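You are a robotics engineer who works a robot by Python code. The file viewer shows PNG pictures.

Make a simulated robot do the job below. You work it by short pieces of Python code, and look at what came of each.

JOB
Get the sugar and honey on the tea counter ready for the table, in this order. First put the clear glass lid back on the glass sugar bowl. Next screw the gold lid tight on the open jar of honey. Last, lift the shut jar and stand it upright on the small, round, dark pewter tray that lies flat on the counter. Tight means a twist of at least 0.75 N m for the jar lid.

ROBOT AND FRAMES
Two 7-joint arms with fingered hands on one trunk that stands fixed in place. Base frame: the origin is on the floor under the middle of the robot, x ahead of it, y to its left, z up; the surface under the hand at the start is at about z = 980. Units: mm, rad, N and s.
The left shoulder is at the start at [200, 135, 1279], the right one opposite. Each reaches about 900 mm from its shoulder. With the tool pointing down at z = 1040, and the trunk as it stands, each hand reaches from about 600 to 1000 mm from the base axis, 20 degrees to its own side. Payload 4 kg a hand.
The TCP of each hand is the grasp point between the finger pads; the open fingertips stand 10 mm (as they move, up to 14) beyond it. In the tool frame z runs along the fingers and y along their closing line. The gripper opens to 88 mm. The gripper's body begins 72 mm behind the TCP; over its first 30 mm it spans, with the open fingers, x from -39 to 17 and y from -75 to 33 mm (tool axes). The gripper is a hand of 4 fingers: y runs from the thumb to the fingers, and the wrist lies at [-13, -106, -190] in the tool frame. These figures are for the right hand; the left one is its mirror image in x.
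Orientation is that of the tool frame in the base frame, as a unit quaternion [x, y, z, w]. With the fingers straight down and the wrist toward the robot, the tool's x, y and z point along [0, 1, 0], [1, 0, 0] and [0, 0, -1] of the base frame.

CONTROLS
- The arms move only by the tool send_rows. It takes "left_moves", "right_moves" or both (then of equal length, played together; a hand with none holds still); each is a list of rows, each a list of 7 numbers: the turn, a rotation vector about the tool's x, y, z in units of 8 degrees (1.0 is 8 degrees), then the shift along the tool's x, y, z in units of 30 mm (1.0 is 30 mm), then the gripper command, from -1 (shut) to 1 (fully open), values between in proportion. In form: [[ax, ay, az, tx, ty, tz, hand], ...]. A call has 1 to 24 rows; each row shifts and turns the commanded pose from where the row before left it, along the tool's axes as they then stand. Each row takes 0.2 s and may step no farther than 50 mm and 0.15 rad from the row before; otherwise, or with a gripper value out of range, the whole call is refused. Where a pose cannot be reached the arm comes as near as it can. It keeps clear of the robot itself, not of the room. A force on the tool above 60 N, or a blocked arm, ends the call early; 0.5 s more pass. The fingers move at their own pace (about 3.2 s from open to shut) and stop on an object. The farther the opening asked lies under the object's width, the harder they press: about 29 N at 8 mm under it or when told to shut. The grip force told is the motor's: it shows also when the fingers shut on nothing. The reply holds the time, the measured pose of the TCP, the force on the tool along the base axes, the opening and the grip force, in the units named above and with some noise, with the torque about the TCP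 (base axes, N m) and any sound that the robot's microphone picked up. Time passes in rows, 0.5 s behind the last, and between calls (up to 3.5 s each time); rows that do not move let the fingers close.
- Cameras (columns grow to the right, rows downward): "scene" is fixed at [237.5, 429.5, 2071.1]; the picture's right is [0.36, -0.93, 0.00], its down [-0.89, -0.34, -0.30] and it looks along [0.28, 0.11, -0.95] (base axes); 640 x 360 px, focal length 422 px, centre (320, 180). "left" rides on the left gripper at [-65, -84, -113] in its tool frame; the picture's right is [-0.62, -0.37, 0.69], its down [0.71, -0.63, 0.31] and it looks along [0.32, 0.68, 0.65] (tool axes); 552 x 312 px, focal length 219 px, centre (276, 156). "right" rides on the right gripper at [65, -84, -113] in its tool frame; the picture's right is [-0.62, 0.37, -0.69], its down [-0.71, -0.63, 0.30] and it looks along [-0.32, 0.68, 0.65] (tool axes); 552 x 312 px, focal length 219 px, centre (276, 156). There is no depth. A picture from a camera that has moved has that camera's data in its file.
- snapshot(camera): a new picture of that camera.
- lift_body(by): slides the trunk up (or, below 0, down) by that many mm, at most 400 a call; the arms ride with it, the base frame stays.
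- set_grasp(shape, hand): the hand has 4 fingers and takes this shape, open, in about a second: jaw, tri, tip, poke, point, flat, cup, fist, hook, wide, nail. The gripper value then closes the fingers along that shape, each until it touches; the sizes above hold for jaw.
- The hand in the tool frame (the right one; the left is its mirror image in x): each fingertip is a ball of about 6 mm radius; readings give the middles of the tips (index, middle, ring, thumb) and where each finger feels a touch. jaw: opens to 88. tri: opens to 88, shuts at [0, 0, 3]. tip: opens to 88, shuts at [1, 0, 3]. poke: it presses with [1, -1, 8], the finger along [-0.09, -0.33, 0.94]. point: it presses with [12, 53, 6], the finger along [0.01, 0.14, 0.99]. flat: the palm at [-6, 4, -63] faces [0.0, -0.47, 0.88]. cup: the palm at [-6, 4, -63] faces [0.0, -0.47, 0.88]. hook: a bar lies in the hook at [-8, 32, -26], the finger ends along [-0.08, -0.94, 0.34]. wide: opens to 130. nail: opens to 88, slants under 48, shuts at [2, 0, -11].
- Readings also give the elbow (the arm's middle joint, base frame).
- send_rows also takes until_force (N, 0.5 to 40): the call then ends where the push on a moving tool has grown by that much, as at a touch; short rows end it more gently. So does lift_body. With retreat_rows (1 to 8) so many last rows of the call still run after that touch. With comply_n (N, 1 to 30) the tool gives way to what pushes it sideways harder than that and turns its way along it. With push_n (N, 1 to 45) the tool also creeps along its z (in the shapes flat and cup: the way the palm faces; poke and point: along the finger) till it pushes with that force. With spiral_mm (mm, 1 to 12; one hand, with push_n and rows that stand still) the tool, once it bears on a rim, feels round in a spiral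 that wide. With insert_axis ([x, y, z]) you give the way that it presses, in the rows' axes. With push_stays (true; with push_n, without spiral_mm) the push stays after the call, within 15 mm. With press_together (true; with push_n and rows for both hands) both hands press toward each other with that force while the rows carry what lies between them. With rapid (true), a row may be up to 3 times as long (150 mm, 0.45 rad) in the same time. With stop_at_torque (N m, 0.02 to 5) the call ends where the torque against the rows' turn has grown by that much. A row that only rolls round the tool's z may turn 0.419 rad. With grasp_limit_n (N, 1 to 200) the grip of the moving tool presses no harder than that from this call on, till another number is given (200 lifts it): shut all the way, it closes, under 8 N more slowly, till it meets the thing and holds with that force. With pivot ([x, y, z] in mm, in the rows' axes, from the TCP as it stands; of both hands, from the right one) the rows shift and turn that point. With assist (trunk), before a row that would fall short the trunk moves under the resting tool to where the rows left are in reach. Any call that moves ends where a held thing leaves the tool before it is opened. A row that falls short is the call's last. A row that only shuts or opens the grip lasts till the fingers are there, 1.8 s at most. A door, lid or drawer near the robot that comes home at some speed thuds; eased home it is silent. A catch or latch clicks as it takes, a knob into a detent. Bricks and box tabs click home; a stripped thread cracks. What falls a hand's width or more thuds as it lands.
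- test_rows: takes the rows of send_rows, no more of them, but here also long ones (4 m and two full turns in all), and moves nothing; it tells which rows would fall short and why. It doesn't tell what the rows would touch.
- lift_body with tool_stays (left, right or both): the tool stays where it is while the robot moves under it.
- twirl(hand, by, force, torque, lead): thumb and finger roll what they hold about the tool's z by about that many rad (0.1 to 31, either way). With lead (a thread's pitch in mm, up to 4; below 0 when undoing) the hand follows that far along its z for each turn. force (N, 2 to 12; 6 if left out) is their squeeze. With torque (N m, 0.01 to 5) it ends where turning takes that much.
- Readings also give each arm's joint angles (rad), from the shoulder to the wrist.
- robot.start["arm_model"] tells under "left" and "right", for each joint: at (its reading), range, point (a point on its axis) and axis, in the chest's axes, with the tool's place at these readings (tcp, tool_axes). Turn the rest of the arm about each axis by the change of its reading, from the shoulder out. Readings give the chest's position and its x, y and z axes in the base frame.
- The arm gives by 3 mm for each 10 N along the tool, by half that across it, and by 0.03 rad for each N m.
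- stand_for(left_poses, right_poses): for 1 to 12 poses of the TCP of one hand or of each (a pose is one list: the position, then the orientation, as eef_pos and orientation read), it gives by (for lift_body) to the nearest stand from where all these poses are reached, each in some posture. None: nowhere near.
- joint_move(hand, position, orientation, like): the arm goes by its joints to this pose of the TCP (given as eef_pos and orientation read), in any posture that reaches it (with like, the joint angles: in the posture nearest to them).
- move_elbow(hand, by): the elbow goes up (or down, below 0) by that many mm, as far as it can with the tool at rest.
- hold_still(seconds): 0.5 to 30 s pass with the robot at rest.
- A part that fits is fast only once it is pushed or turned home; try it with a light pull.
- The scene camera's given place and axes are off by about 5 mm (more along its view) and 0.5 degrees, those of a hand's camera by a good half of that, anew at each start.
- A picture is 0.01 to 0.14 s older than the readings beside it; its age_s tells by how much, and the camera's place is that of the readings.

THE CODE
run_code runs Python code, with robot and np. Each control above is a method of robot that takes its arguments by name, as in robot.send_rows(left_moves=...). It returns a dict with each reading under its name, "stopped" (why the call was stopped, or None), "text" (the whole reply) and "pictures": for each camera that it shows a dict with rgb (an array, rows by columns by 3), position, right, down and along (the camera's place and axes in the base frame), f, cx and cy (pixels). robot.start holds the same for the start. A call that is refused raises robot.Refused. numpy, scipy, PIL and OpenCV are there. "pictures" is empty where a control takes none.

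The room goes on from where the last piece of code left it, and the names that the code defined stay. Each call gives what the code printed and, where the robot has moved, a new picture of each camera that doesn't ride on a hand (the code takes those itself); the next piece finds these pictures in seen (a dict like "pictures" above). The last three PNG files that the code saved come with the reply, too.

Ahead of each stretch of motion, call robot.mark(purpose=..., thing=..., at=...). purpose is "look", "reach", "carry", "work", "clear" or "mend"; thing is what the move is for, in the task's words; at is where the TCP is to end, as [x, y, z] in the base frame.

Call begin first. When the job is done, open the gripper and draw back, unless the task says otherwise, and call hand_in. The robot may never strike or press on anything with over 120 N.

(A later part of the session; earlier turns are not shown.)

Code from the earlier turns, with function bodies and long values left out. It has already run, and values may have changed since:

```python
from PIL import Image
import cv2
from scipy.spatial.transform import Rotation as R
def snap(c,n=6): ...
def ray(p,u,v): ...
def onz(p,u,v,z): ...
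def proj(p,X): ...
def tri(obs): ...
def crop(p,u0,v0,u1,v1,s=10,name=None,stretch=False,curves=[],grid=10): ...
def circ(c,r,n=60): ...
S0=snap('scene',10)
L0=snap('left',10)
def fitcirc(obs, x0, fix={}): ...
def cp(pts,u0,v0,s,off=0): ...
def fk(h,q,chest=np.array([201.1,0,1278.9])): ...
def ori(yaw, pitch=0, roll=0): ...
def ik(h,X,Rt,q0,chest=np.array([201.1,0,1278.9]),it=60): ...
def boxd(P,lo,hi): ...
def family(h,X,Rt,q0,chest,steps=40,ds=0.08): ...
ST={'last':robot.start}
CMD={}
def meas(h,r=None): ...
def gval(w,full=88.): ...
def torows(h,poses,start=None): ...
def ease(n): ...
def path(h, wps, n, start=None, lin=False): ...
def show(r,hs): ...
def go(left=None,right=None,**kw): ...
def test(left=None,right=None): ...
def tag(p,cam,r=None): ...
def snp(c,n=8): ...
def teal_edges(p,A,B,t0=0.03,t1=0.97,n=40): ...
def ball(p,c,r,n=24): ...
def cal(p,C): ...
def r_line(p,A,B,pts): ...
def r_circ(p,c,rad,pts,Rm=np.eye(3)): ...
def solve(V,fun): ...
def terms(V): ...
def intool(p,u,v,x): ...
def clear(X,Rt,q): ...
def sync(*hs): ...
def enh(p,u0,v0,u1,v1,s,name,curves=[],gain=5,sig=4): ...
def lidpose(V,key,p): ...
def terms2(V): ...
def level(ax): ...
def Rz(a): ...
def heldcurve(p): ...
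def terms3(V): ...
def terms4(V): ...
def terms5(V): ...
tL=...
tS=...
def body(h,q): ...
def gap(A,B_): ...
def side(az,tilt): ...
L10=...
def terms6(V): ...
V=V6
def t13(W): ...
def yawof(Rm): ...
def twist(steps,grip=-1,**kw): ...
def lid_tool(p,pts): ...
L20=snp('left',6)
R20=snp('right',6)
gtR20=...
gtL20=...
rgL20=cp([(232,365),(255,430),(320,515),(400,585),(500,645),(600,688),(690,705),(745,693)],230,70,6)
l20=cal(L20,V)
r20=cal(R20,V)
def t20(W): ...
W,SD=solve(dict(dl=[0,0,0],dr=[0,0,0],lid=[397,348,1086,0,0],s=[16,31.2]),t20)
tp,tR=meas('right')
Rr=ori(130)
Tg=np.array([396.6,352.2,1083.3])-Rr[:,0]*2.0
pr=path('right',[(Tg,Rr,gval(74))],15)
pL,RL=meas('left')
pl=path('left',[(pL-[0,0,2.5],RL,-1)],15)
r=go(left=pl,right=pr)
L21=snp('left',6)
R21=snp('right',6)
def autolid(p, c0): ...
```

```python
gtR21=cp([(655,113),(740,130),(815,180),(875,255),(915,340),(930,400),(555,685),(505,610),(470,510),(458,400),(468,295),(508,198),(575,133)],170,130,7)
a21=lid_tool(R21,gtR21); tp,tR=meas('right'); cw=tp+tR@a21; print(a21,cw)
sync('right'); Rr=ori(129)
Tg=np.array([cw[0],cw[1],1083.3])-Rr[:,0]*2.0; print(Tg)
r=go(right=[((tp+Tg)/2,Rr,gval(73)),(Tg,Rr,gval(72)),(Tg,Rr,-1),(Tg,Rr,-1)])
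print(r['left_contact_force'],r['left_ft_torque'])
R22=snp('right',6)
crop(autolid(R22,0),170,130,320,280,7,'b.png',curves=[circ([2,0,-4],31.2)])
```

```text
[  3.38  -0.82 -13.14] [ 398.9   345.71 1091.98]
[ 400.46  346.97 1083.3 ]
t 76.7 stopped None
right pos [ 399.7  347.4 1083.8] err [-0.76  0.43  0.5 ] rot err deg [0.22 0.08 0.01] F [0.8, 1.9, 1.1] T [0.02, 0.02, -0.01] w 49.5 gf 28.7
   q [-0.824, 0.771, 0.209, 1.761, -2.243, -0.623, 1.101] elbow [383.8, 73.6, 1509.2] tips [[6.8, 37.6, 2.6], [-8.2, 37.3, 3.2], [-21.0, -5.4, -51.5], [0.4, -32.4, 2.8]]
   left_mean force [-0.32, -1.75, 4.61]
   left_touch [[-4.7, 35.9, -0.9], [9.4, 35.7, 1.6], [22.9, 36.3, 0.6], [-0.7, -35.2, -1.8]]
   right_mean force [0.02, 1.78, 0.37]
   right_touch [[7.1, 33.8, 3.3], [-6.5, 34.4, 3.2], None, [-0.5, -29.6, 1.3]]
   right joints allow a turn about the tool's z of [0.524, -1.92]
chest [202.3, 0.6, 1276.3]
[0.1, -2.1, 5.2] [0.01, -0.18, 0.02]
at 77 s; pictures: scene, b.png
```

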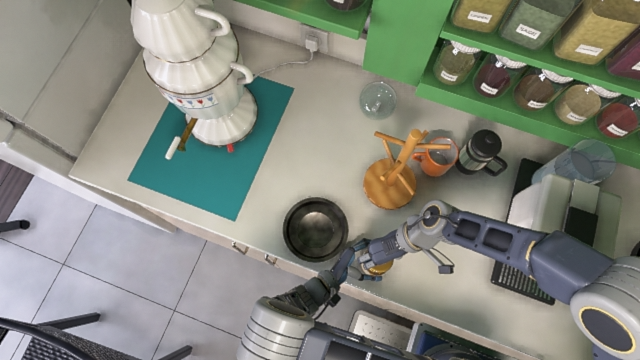

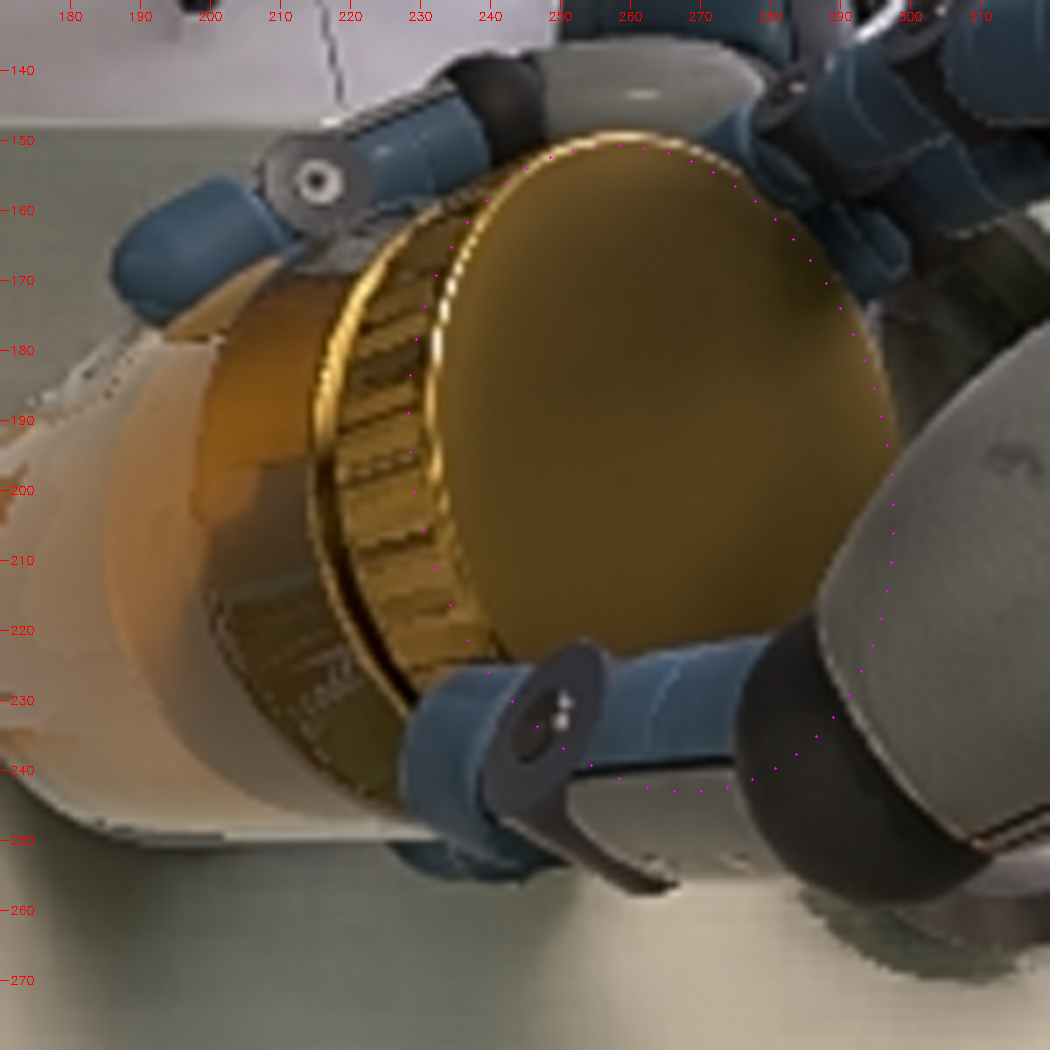

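```python
robot.mark(purpose='work',thing='gold lid',at=[float(x) for x in meas('right')[0]])
LOG=[]
def step(deg,dx=0,n=1,**kw):
    r=robot.send_rows(right_moves=[[0,0,deg/8/n,dx/30/n,0,0,-1]]*n,**kw); ST['last']=r; sync('right')
    tp,tR=meas('right'); Ft=tR.T@np.array(r['right_contact_force'])
    print('t',r['t'],'yaw %.1f'%yawof(tR),'Tz',r['right_ft_torque'][2],r['left_ft_torque'][2],'Ftool',Ft,'pos',tp,'w',r['right_gripper_width'],r['right_gripper_force'],'touch',r.get('right_touch'),r['stopped'],[k for k in r if 'sound' in k])
    LOG.append(r); return r,Ft
prev=0
for i,dg in enumerate([6,4,4,4,4]):
    r,Ft=step(dg); T=(r['right_ft_torque'][2]-r['left_ft_torque'][2])/2
    if T>0.92 or (T<prev+0.03 and i>0) or abs(Ft[0])>6 or r['stopped']: break
    prev=T
R23=snp('right',6); L23=snp('left',6)
crop(autolid(R23,0),170,130,320,280,7,'b.png',curves=[circ([2,0,-4],31.2)])
crop(L23,230,70,420,290,5,'a.png')
```

```text
t 77.4 yaw 123.5 Tz 0.21 -0.2 Ftool [ 0.12  2.   -0.29] pos [ 400.9  346.3 1084.9] w 48.3 29.2 touch [[7.6, 33.9, 2.5], [-5.3, 34.8, 3.5], None, [-2.7, -28.8, 1.6]] None []
t 78.1 yaw 120.3 Tz 0.44 -0.41 Ftool [0.81 1.4  0.01] pos [ 400.8  346.8 1084.9] w 47.9 29.2 touch [[7.3, 32.2, 2.8], [-5.7, 34.6, 3.2], None, [-3.5, -28.6, 2.5]] None []
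t 78.8 yaw 116.6 Tz 0.79 -0.71 Ftool [0.85 1.65 0.31] pos [ 400.6  346.4 1084.9] w 47.0 29.1 touch [[8.1, 33.5, 3.4], [-6.7, 35.7, 3.1], None, [-4.1, -28.3, 2.3]] None []
t 79.6 yaw 112.8 Tz 1.05 -0.92 Ftool [-0.31  2.05 -1.39] pos [ 400.4  346.8 1084.6] w 46.1 28.8 touch [[7.9, 33.7, 2.7], [-6.1, 34.1, 2.8], None, [-2.8, -28.8, 1.6]] None []
at 80 s; pictures: scene, b.png, a.png
```

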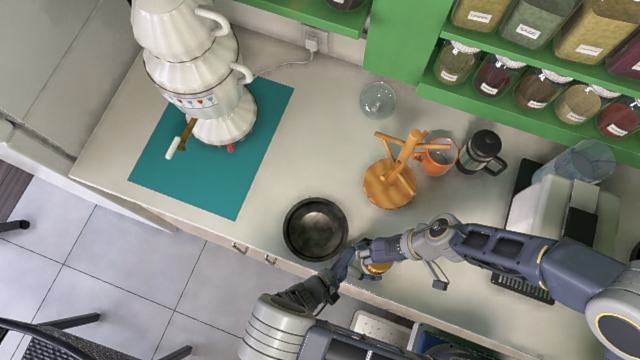

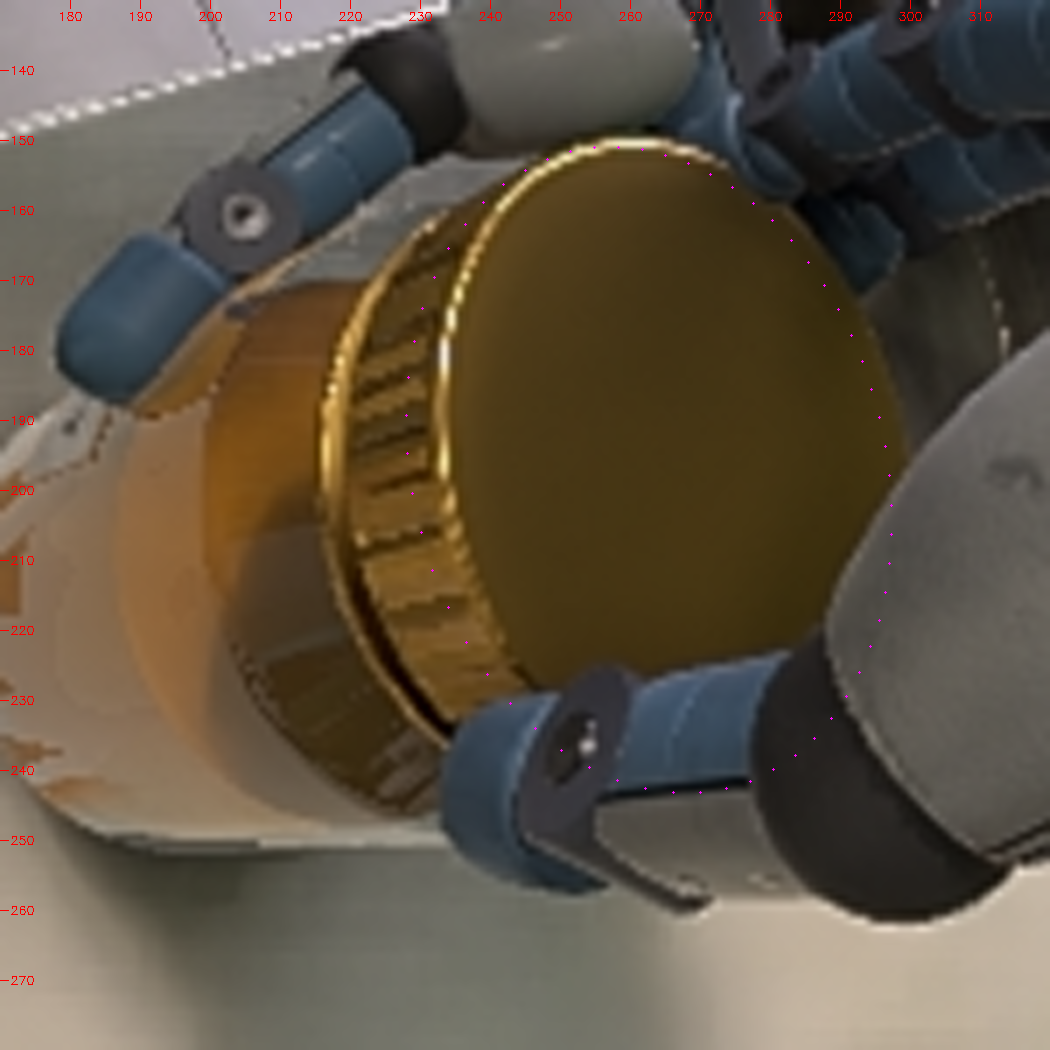

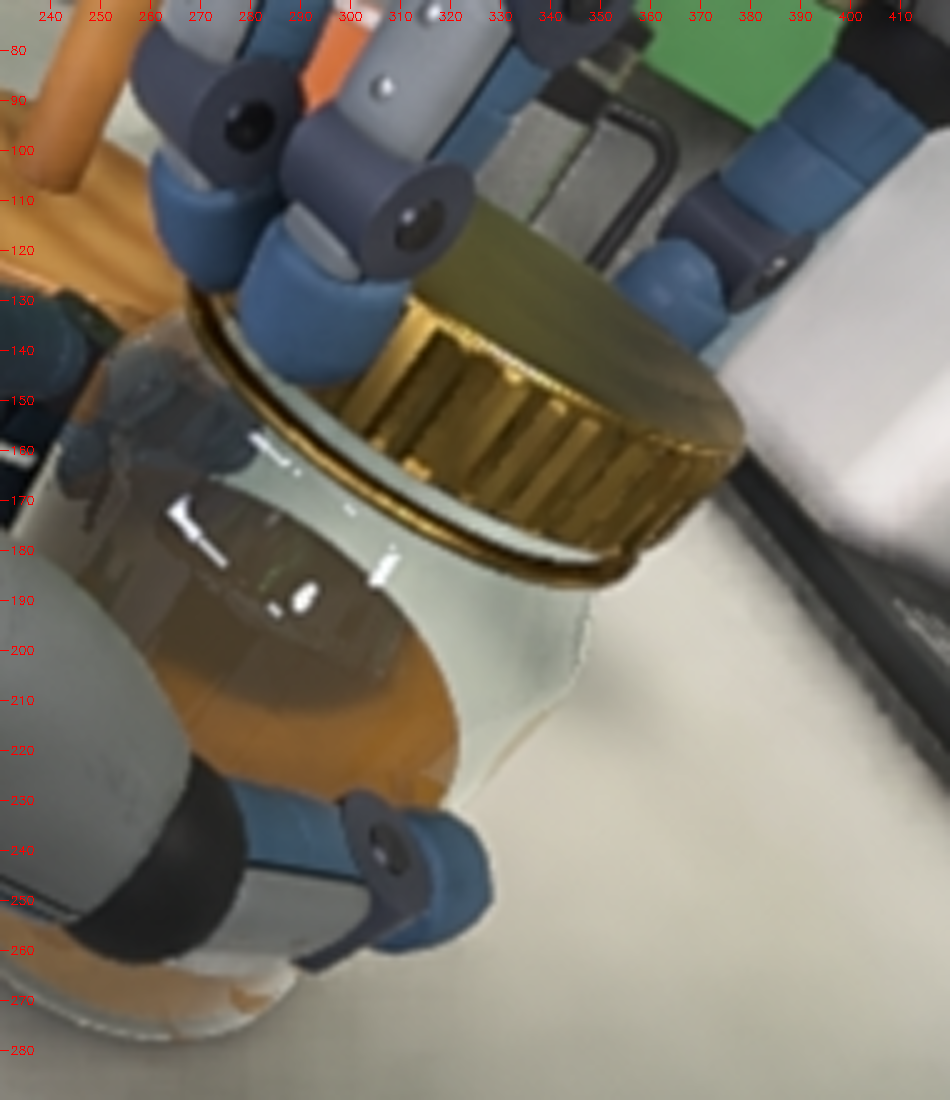

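```python
s0=cal(S0,V);l0=cal(L0,V);l10=cal(L10,V)
tL10=cp([(1640,183),(1500,207),(1370,262),(1260,340),(1185,440),(1163,540),(1195,650),(1290,750),(1420,825),(1560,868)],0,0,3)
tray=fitcirc([(s0,tS),(l0,tL),(l10,tL10)],[426,517,992,83]);print('tray',tray)
inn=fitcirc([(l10,cp([(1640,350),(1540,343),(1430,366),(1340,435),(1303,520),(1335,605),(1430,668),(1560,694)],0,0,3)),(s0,cp([(1345,267),(1215,325),(1165,450),(1525,450),(1420,615),(1470,320)],271,185,10,900))],[425,519,984,46]);print('floor',inn)
sync('right'); tp,tR=meas('right'); CMD['right'][2]=-1
Tend=np.array([415,235,1175.])
robot.mark(purpose='clear',thing='gold lid',at=[float(x) for x in Tend])
pr=[(tp,tR,gval(82))]+path('right',[(tp+[0,-3,40],tR,1),(Tend,tR,1)],9,start=[tp,tR,gval(82)])
t=test(right=pr)
if 'every row is in reach' in t['text']:
    r=go(right=pr); show(r,['left'])
    L24=snp('left',8); R24=snp('right',8)
    crop(L24,230,70,420,290,5,'a.png'); crop(R24,0,0,552,312,3,'b.png',grid=50)
```

```text
tray (array([424.67, 518.75, 995.72,  84.88]), np.float64(0.4200579353733486))
floor (array([424.07, 519.88, 984.45,  46.93]), np.float64(0.546611046506365))
{'text': 'every row is in reach\nright fingertips at the last pose, as now bent (base frame): [[390.0, 265.0, 1172.0], [404.0, 272.0, 1172.0], [432.0, 239.0, 1230.0], [426.0, 206.0, 1172.0]]', 'every row is in reach': '', 'right fingertips at the last pose, as now bent (base frame)': [[390.0, 265.0, 1172.0], [404.0, 272.0, 1172.0], [432.0, 239.0, 1230.0], [426.0, 206.0, 1172.0]]}
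t 82.7 stopped None
right pos [ 411.3  235.3 1174.4] err [-3.7  0.3 -0.6] rot err deg [ 0.02 -0.11 -1.75] F [-0.1, 0.3, 0.7] T [-0.02, 0.01, 0.0] w 83.4 gf 0.1
   q [-0.648, 0.361, 0.19, 2.161, -2.07, -0.593, 1.112] elbow [325.4, -29.8, 1601.9] tips [[7.4, 50.2, 1.6], [-6.9, 49.4, 2.9], [-21.4, -5.9, -47.1], [0.2, -50.4, 0.4]]
   left_touch [[-5.8, 36.0, -3.6], [9.3, 34.6, 1.6], [24.1, 35.9, -0.8], [0.4, -33.9, -7.5]]
   right joints allow a turn about the tool's z of [0.524, -3.316]
chest [202.3, 0.3, 1276.0]
t 82.7 stopped None
left pos [ 398.9  344.9 1026.2] err [ 1.2 -1.   0. ] rot err deg [ 0.16 -0.9  -0.09] F [1.2, -2.2, 4.2] T [0.04, -0.17, -0.09] w 56.3 gf 28.6
   q [1.648, 1.215, 0.185, 2.044, 0.997, 1.21, -1.696] elbow [179.2, 486.1, 1365.5] tips [[-5.9, 37.2, 2.3], [8.4, 38.3, 3.7], [23.6, 40.0, 1.0], [0.4, -35.9, 0.9]]
   left_touch [[-5.8, 36.0, -3.6], [9.3, 34.6, 1.6], [24.1, 35.9, -0.8], [0.4, -33.9, -7.5]]
   right joints allow a turn about the tool's z of [0.524, -3.316]
chest [202.3, 0.3, 1276.0]
at 83 s; pictures: scene, a.png, b.png
```

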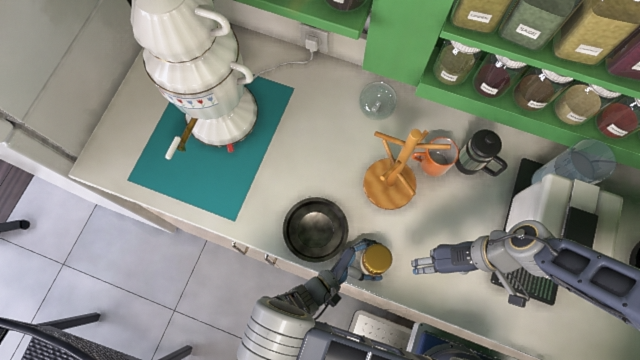

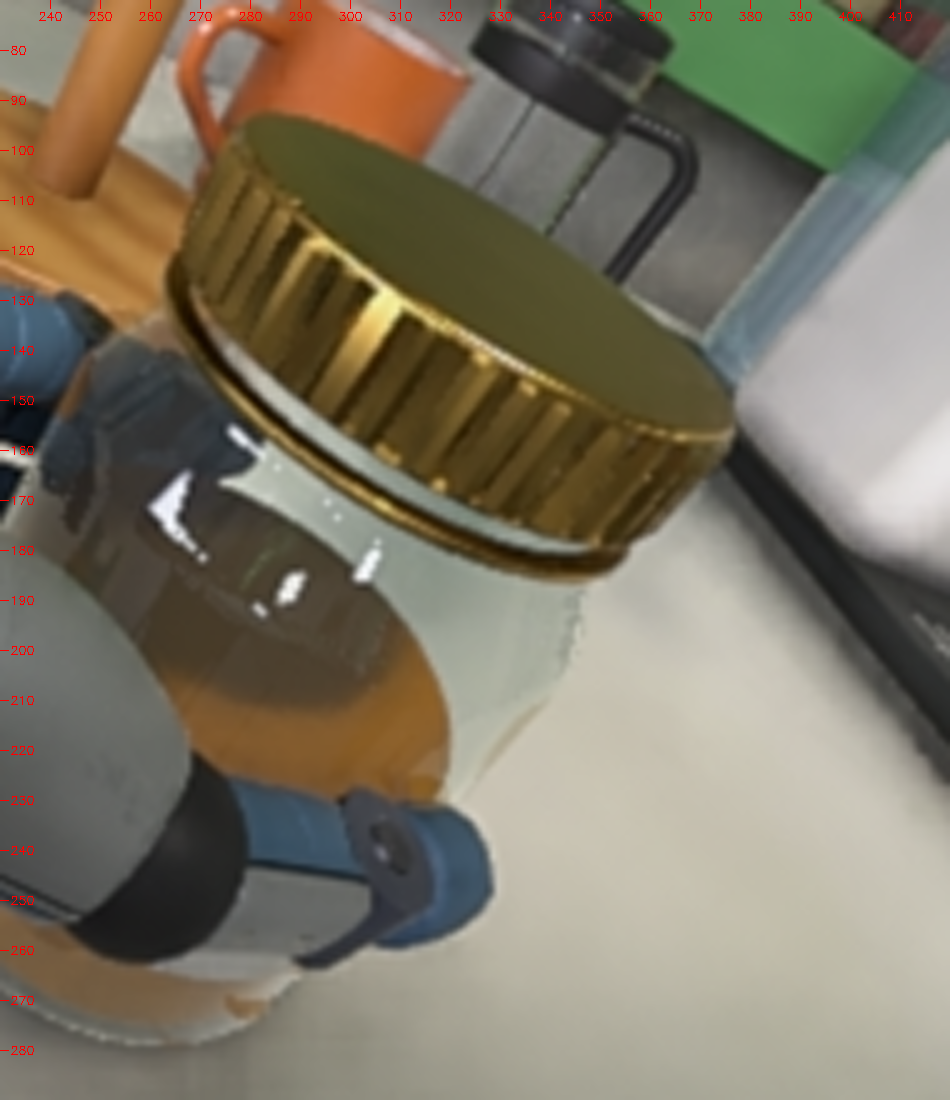

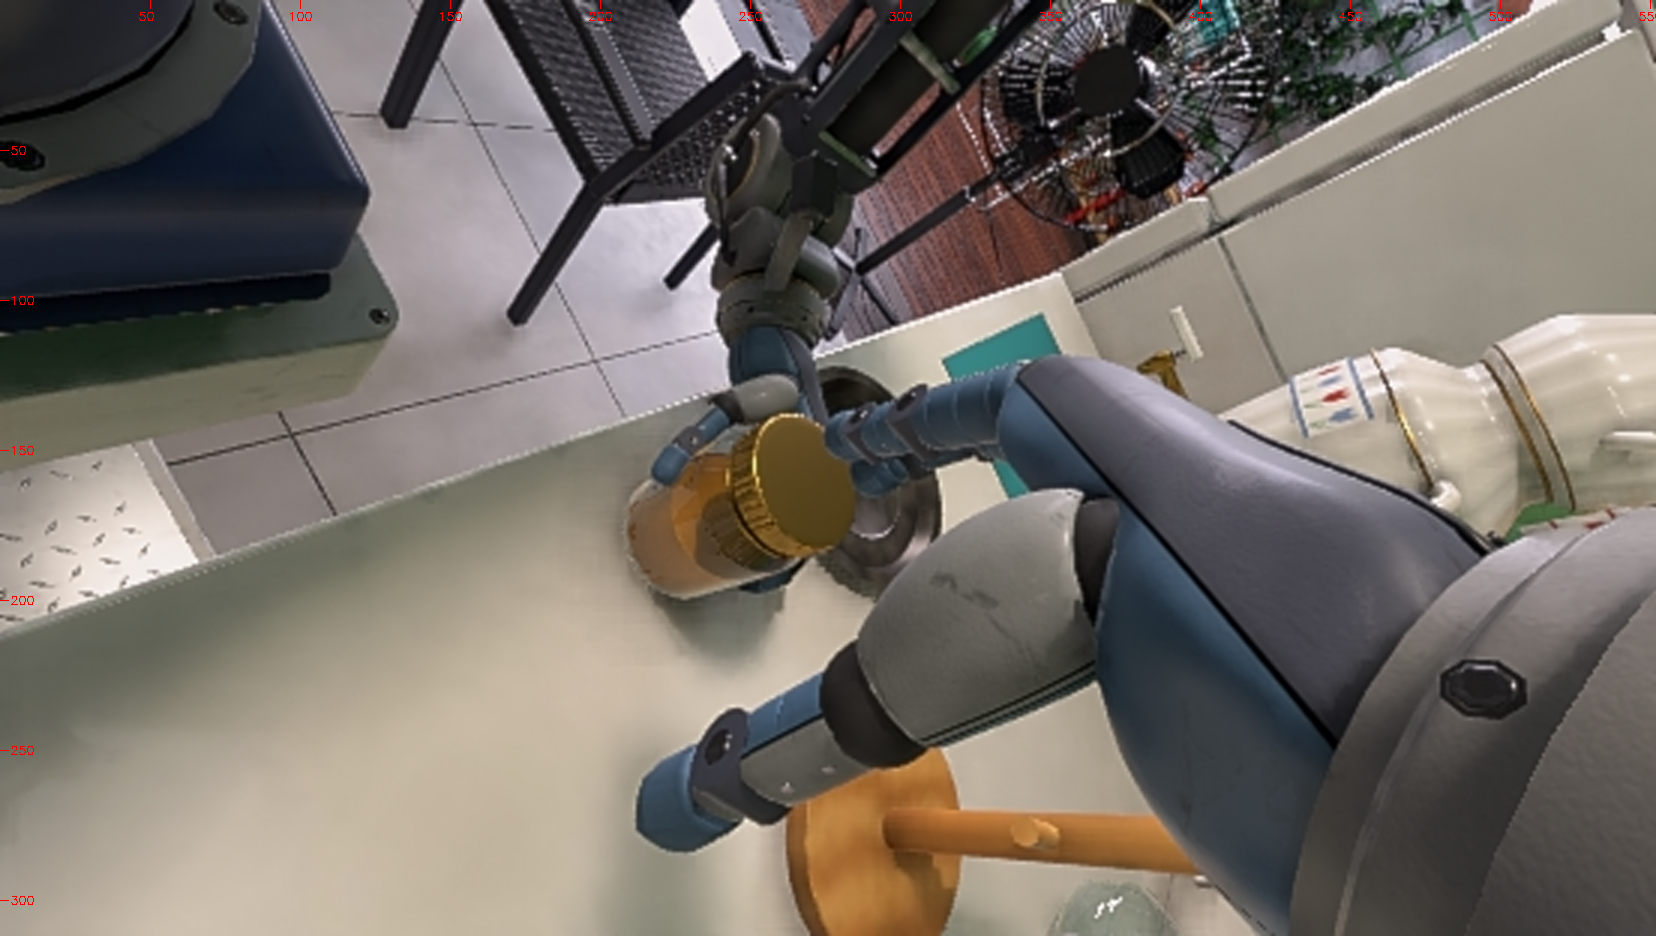

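```python
sync('left'); pL,RL=meas('left'); CMD['left'][2]=-1
off=Rz(10)@np.array([pL[0]-397.5,pL[1]-350.5,0]); RT=Rz(10)@RL
Tt=np.array([424.5,519.3,pL[2]+4])+off
robot.mark(purpose='carry',thing='shut jar of honey',at=[float(x) for x in Tt])
pl=path('left',[(pL+[0,4,30],RL,-1),((pL+Tt)/2+[0,0,44],Rz(5)@RL,-1),(Tt+[0,-4,30],RT,-1),(Tt+[0,0,9],RT,-1)],16)
t=test(left=pl)
if 'every row is in reach' in t['text']:
    r=go(left=pl)
    L25=snp('left',6); R25=snp('right',6)
    a=crop(L24,200,70,420,300,4); b=crop(L25,200,70,420,300,4); Image.fromarray(np.hstack([a,b])).save('a.png')
```

```text
{'text': 'every row is in reach\nleft fingertips at the last pose, as now bent (base frame): [[460.0, 531.0, 1042.0], [460.0, 534.0, 1028.0], [459.0, 539.0, 1015.0], [396.0, 496.0, 1037.0]]', 'every row is in reach': '', 'left fingertips at the last pose, as now bent (base frame)': [[460.0, 531.0, 1042.0], [460.0, 534.0, 1028.0], [459.0, 539.0, 1015.0], [396.0, 496.0, 1037.0]]}
t 86.3 stopped None
left pos [ 425.2  515.4 1038.7] err [-1.65  1.37 -0.5 ] rot err deg [-0.13  0.72  0.11] F [-0.8, 0.2, -3.9] T [-0.01, -0.01, -0.01] w 56.3 gf 28.7
   q [1.635, 1.264, 0.201, 1.56, 1.072, 1.377, -1.318] elbow [186.6, 488.7, 1349.3] tips [[-4.4, 36.8, 3.2], [9.5, 37.7, 3.2], [24.6, 39.4, 1.4], [0.4, -35.9, 0.9]]
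   left_touch [[-5.7, 36.2, -3.9], [10.2, 35.7, 2.1], [23.7, 36.6, -1.3], [-0.2, -34.6, -6.7]]
   left joints allow a turn about the tool's z of [1.396, -2.618]
chest [202.4, 0.7, 1275.9]
at 86 s; pictures: scene, a.png
```

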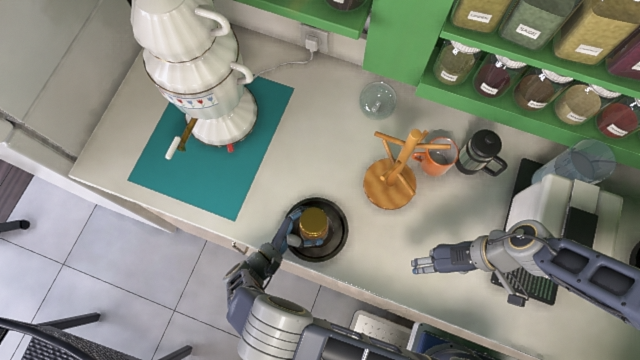

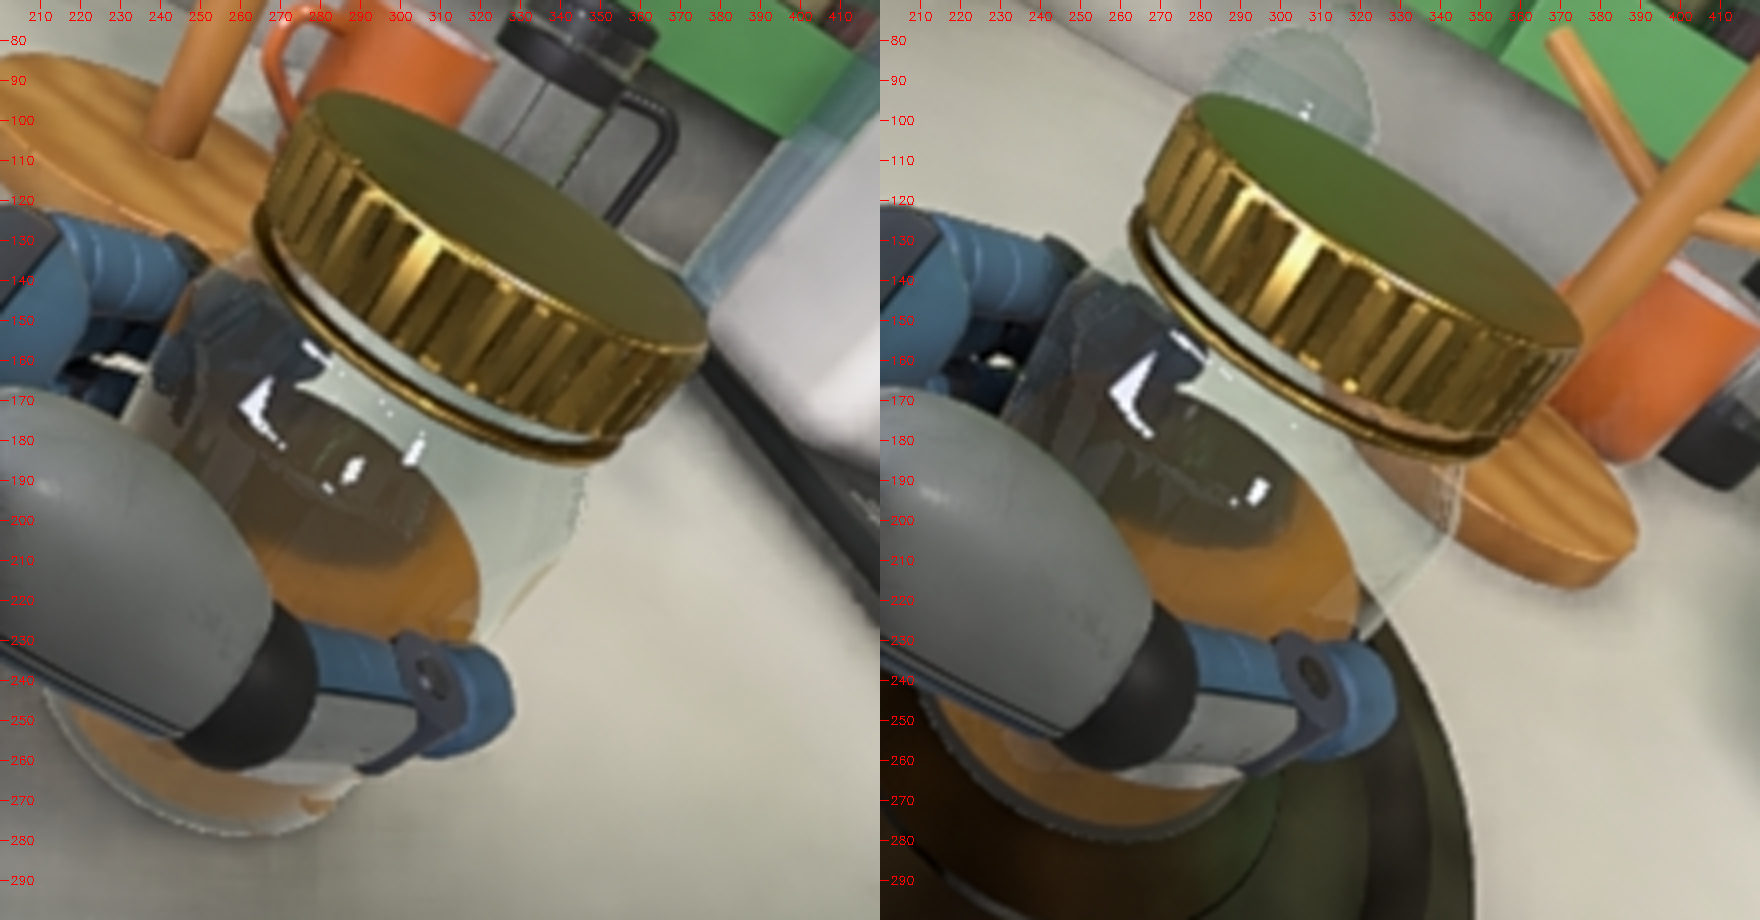

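```python
p0=CMD['left'][0].copy()
r=go(left=[(p0-[0,0,dz],RT,-1) for dz in [2,4,5.5,7,8.5,10,11.5,13,14.5]],until_force=4.5)
if r['left_contact_force'][2]>-2.0:
    sync('left'); pL,RL=meas('left')
    robot.mark(purpose='clear',thing='shut jar of honey',at=[float(x) for x in pL-RL[:,2]*120+[0,0,60]])
    r=go(left=[(pL,RL,1)])
L26=snp('left',6); R26=snp('right',6)
crop(L26,0,0,552,312,3,'a.png',grid=50)
```

```text
t 88.2 stopped stopped in row 7 (left hand): the force on the tool changed by as much as was asked; the commanded pose now lies on the row's line, as far along as the tool got
left pos [ 424.7  517.2 1030.8] err [-2.15  3.17  6.1 ] rot err deg [-0.1   0.59  0.2 ] F [0.6, 0.5, -1.7] T [0.0, -0.04, -0.02] w 56.3 gf 29.0
   q [1.634, 1.285, 0.199, 1.541, 1.07, 1.377, -1.321] elbow [185.9, 491.2, 1345.3] tips [[-4.4, 36.8, 3.2], [8.8, 39.0, 2.6], [22.1, 39.0, 1.2], [0.4, -35.9, 0.9]]
   left_touch [[-4.3, 35.3, -4.2], [10.1, 34.9, 2.5], [22.9, 36.1, -0.2], [0.2, -34.0, -6.8]]
   left joints allow a turn about the tool's z of [1.396, -2.618]
   stopped in row 7 (left hand) the force on the tool changed by as much as was asked; the commanded pose now lies on the row's line, as far along as the tool got
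chest [202.4, 0.6, 1275.9]
t 89.7 stopped None
left pos [ 426.8  515.9 1029.8] err [ 2.1 -1.3 -1. ] rot err deg [ 0.03  0.09 -0.18] F [-0.4, 0.9, 0.6] T [-0.04, 0.03, 0.01] w 87.3 gf 0.0
   q [1.634, 1.285, 0.199, 1.545, 1.07, 1.374, -1.323] elbow [185.9, 491.2, 1345.3] tips [[-4.9, 47.4, 3.0], [9.4, 49.3, 4.2], [23.0, 49.8, 0.5], [0.0, -50.3, 1.3]]
   left_mean force [0.17, 0.38, -0.55]
   left_touch [[-7.5, 31.0, -27.3], None, None, None]
   right_mean force [0.03, 0.21, -0.05]
   left joints allow a turn about the tool's z of [1.396, -2.618]
chest [202.4, 0.6, 1275.9]
at 90 s; pictures: scene, a.png
```

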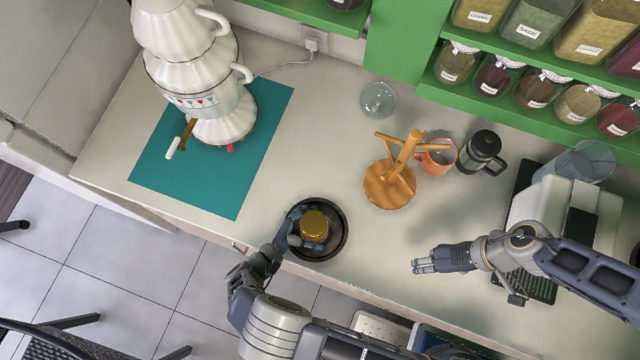

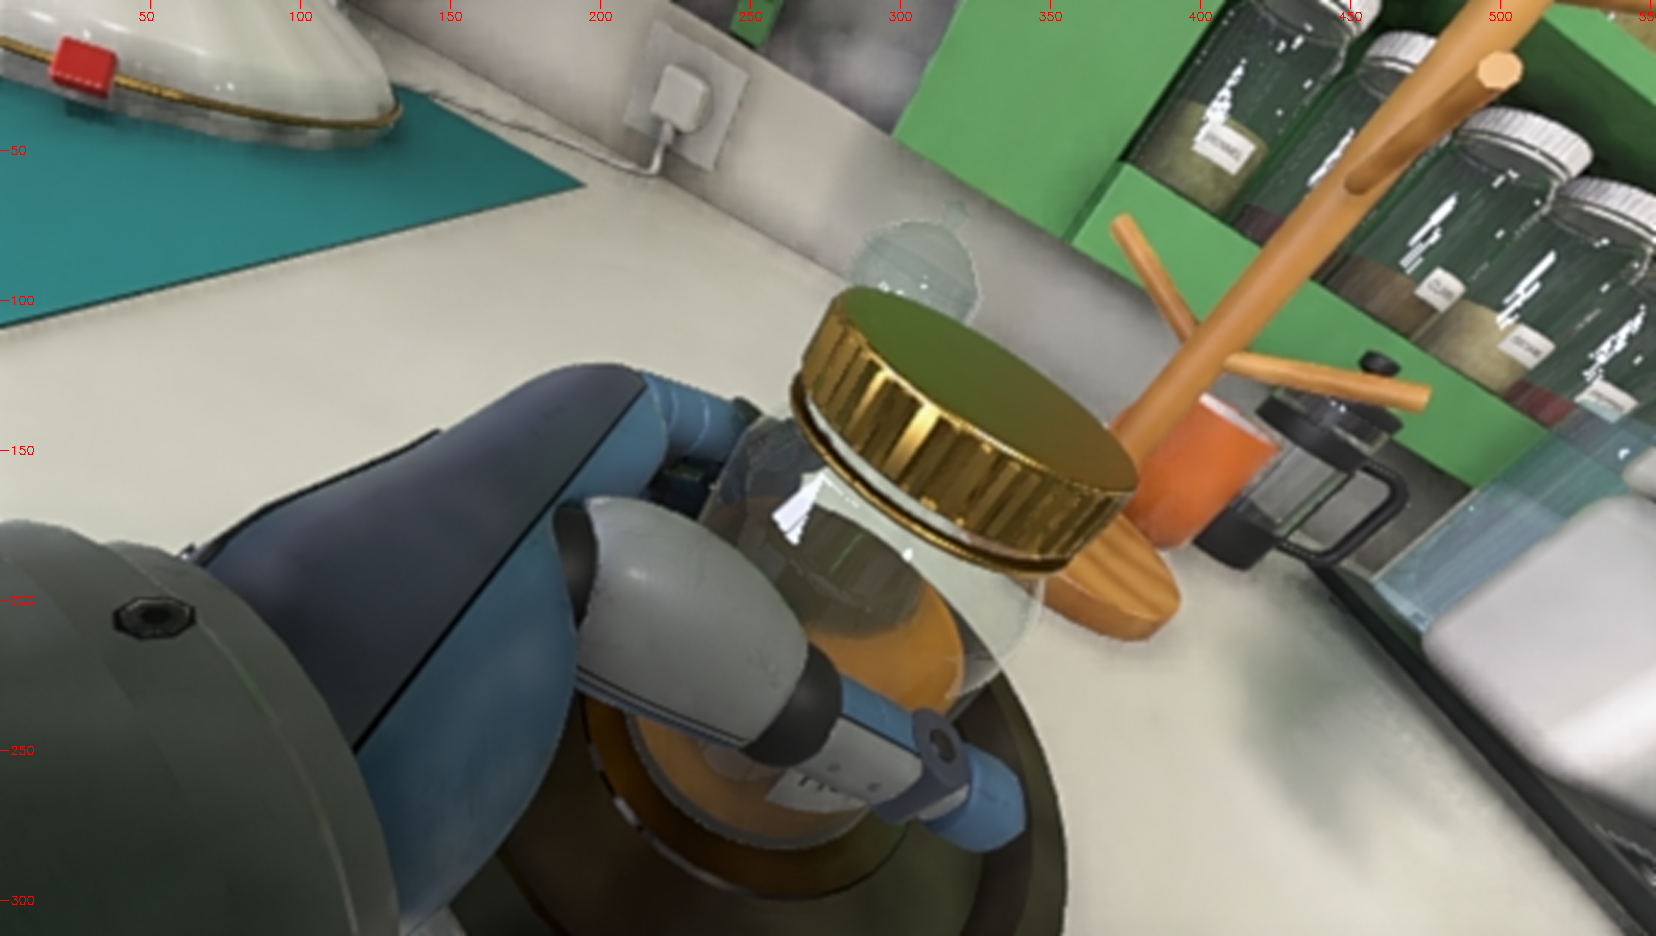

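```python
sync('left'); pL,RL=meas('left'); CMD['left'][2]=1
pl=path('left',[(pL-RL[:,2]*50+RL[:,1]*1+[0,0,5],RL,1),(pL-RL[:,2]*120+[0,0,60],RL,1)],10)
t=test(left=pl)
if 'every row is in reach' in t['text']:
    r=go(left=pl)
L27=snp('left',12); R27=snp('right',8); S27=snp('scene',10)
crop(L27,0,0,552,312,3,'a.png',grid=50)
crop(S27,0,0,640,360,3,'b.png',grid=50)
l27=cal(L27,V); u,v=proj(l27,[812,485,1035]).astype(int)
a=crop(l27,u-35,max(0,v-35),u+35,max(0,v-35)+70,10,stretch=True)
d=np.abs(S27['rgb'].astype(int)-S0['rgb']).max(2); d=cv2.resize(np.clip(d*3,0,255).astype(np.uint8),(1244,700))
Image.fromarray(np.hstack([a,np.dstack([d]*3)])).save('c.png')
```

```text
{'text': 'every row is in reach\nleft fingertips at the last pose, as now bent (base frame): [[411.0, 638.0, 1119.0], [411.0, 641.0, 1105.0], [409.0, 645.0, 1092.0], [324.0, 591.0, 1114.0]]', 'every row is in reach': '', 'left fingertips at the last pose, as now bent (base frame)': [[411.0, 638.0, 1119.0], [411.0, 641.0, 1105.0], [409.0, 645.0, 1092.0], [324.0, 591.0, 1114.0]]}
t 92.3 stopped None
left pos [ 367.6  618.  1114.3] err [-1.23 -0.07  0.01] rot err deg [0.05 0.05 0.18] F [-0.3, 1.1, -0.4] T [0.0, -0.01, -0.01] w 86.5 gf 0.2
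   q [1.693, 1.253, 0.169, 1.169, 1.009, 1.635, -0.995] elbow [164.0, 485.4, 1354.2] tips [[-5.0, 50.7, 2.0], [9.4, 49.3, 4.2], [23.0, 49.8, 0.5], [0.0, -50.3, 1.3]]
   left joints allow a turn about the tool's z of [0.873, -2.094]
chest [202.3, 0.7, 1275.9]
at 92 s; pictures: scene, a.png, b.png, c.png
```

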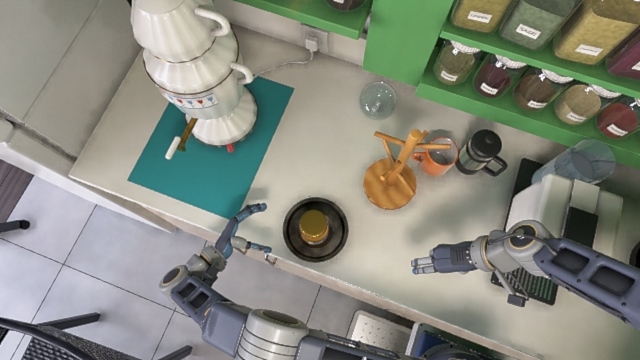

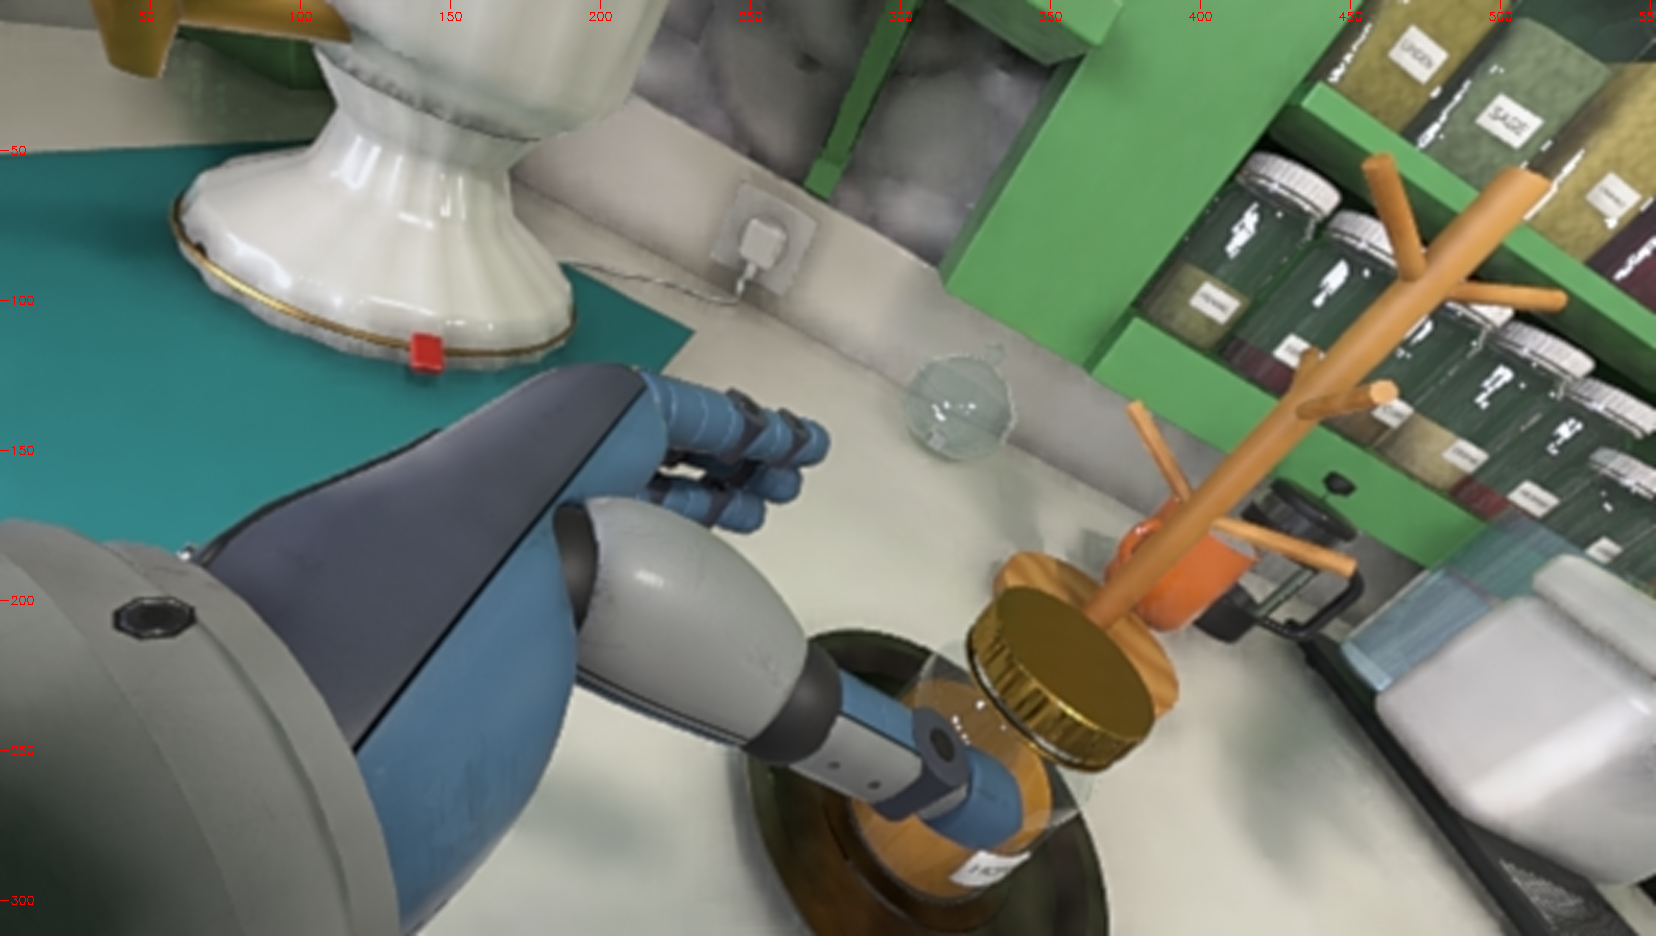

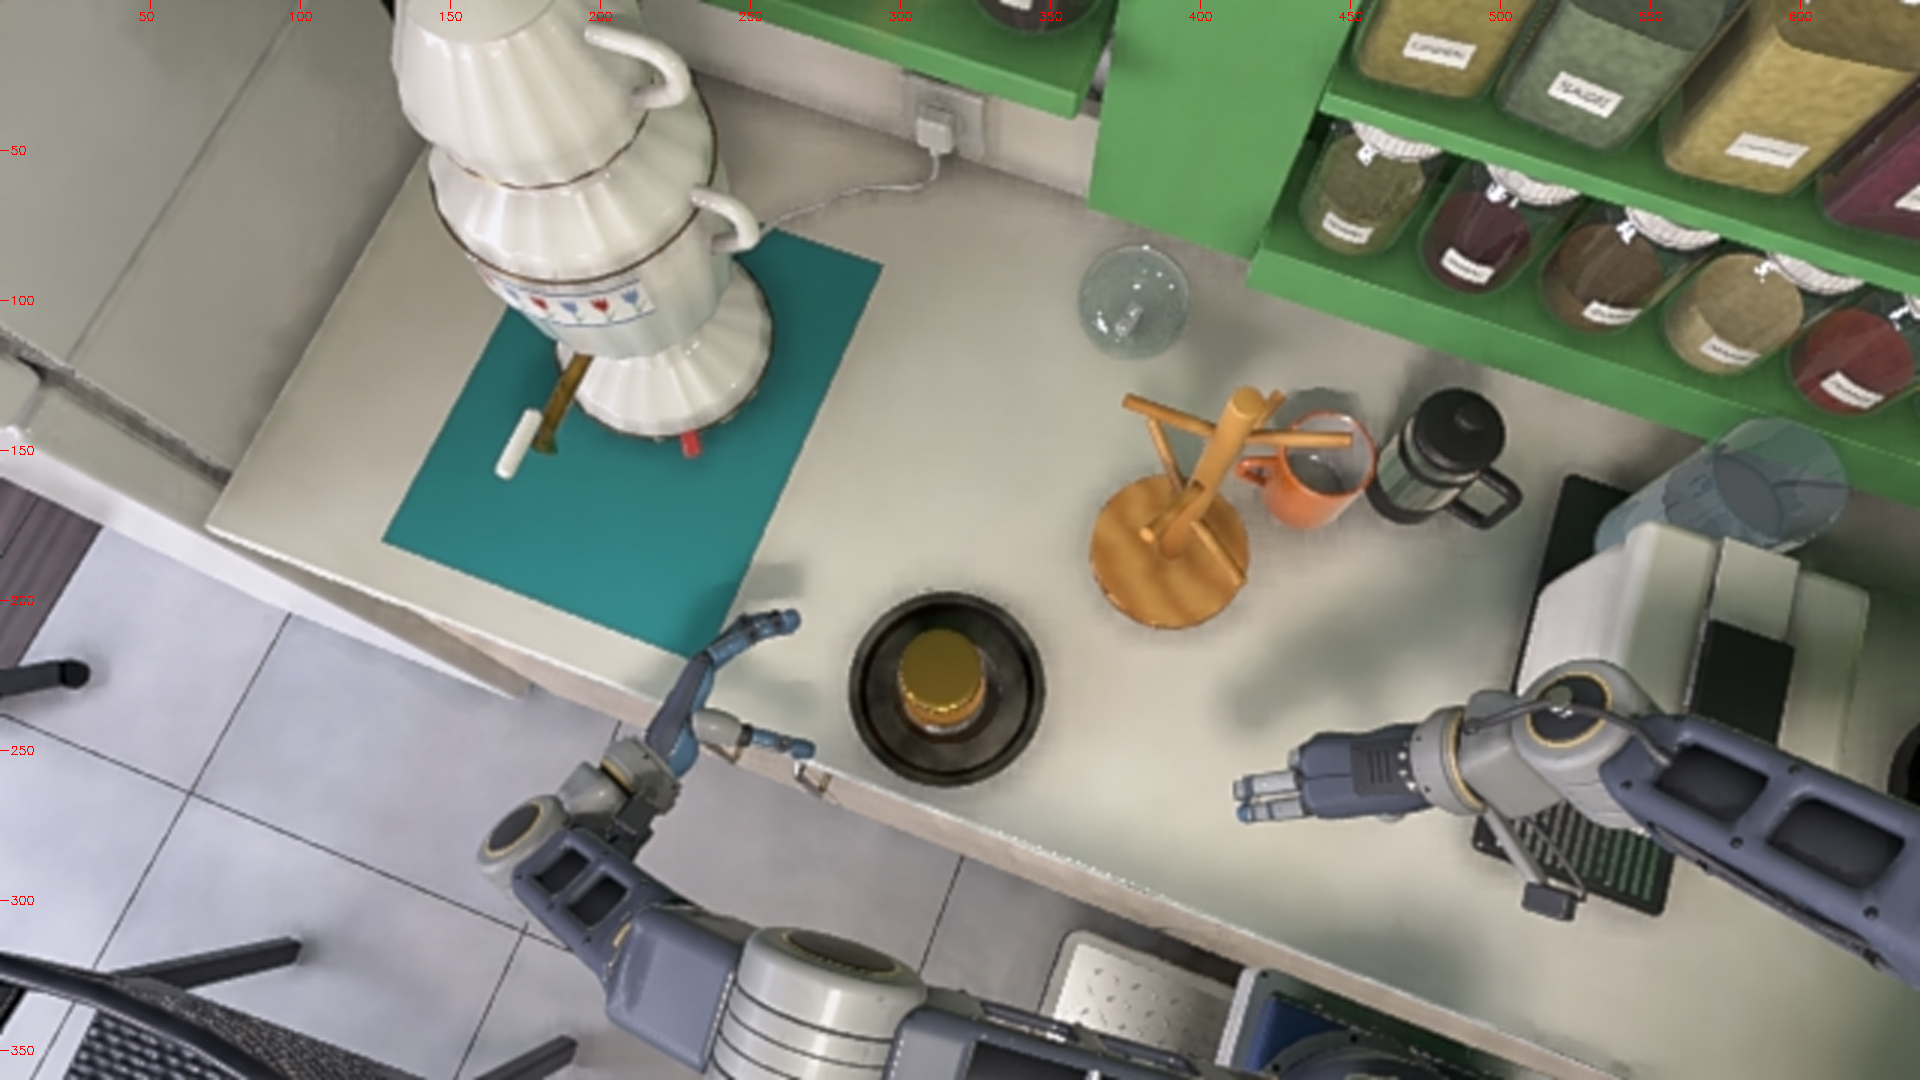

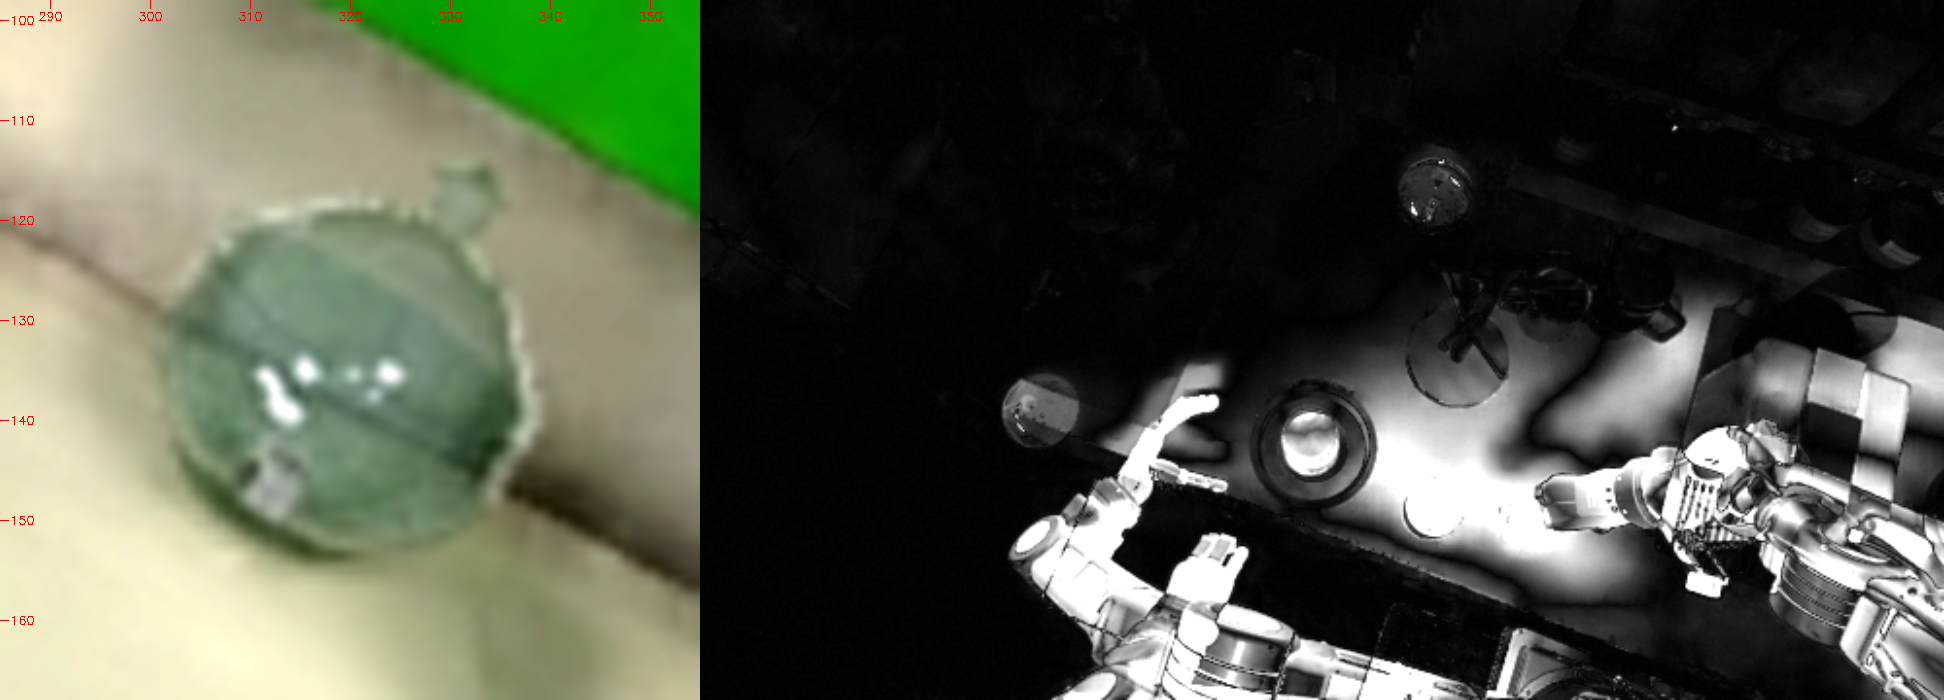

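Request:
hand_in()

```text
Handed in.
```

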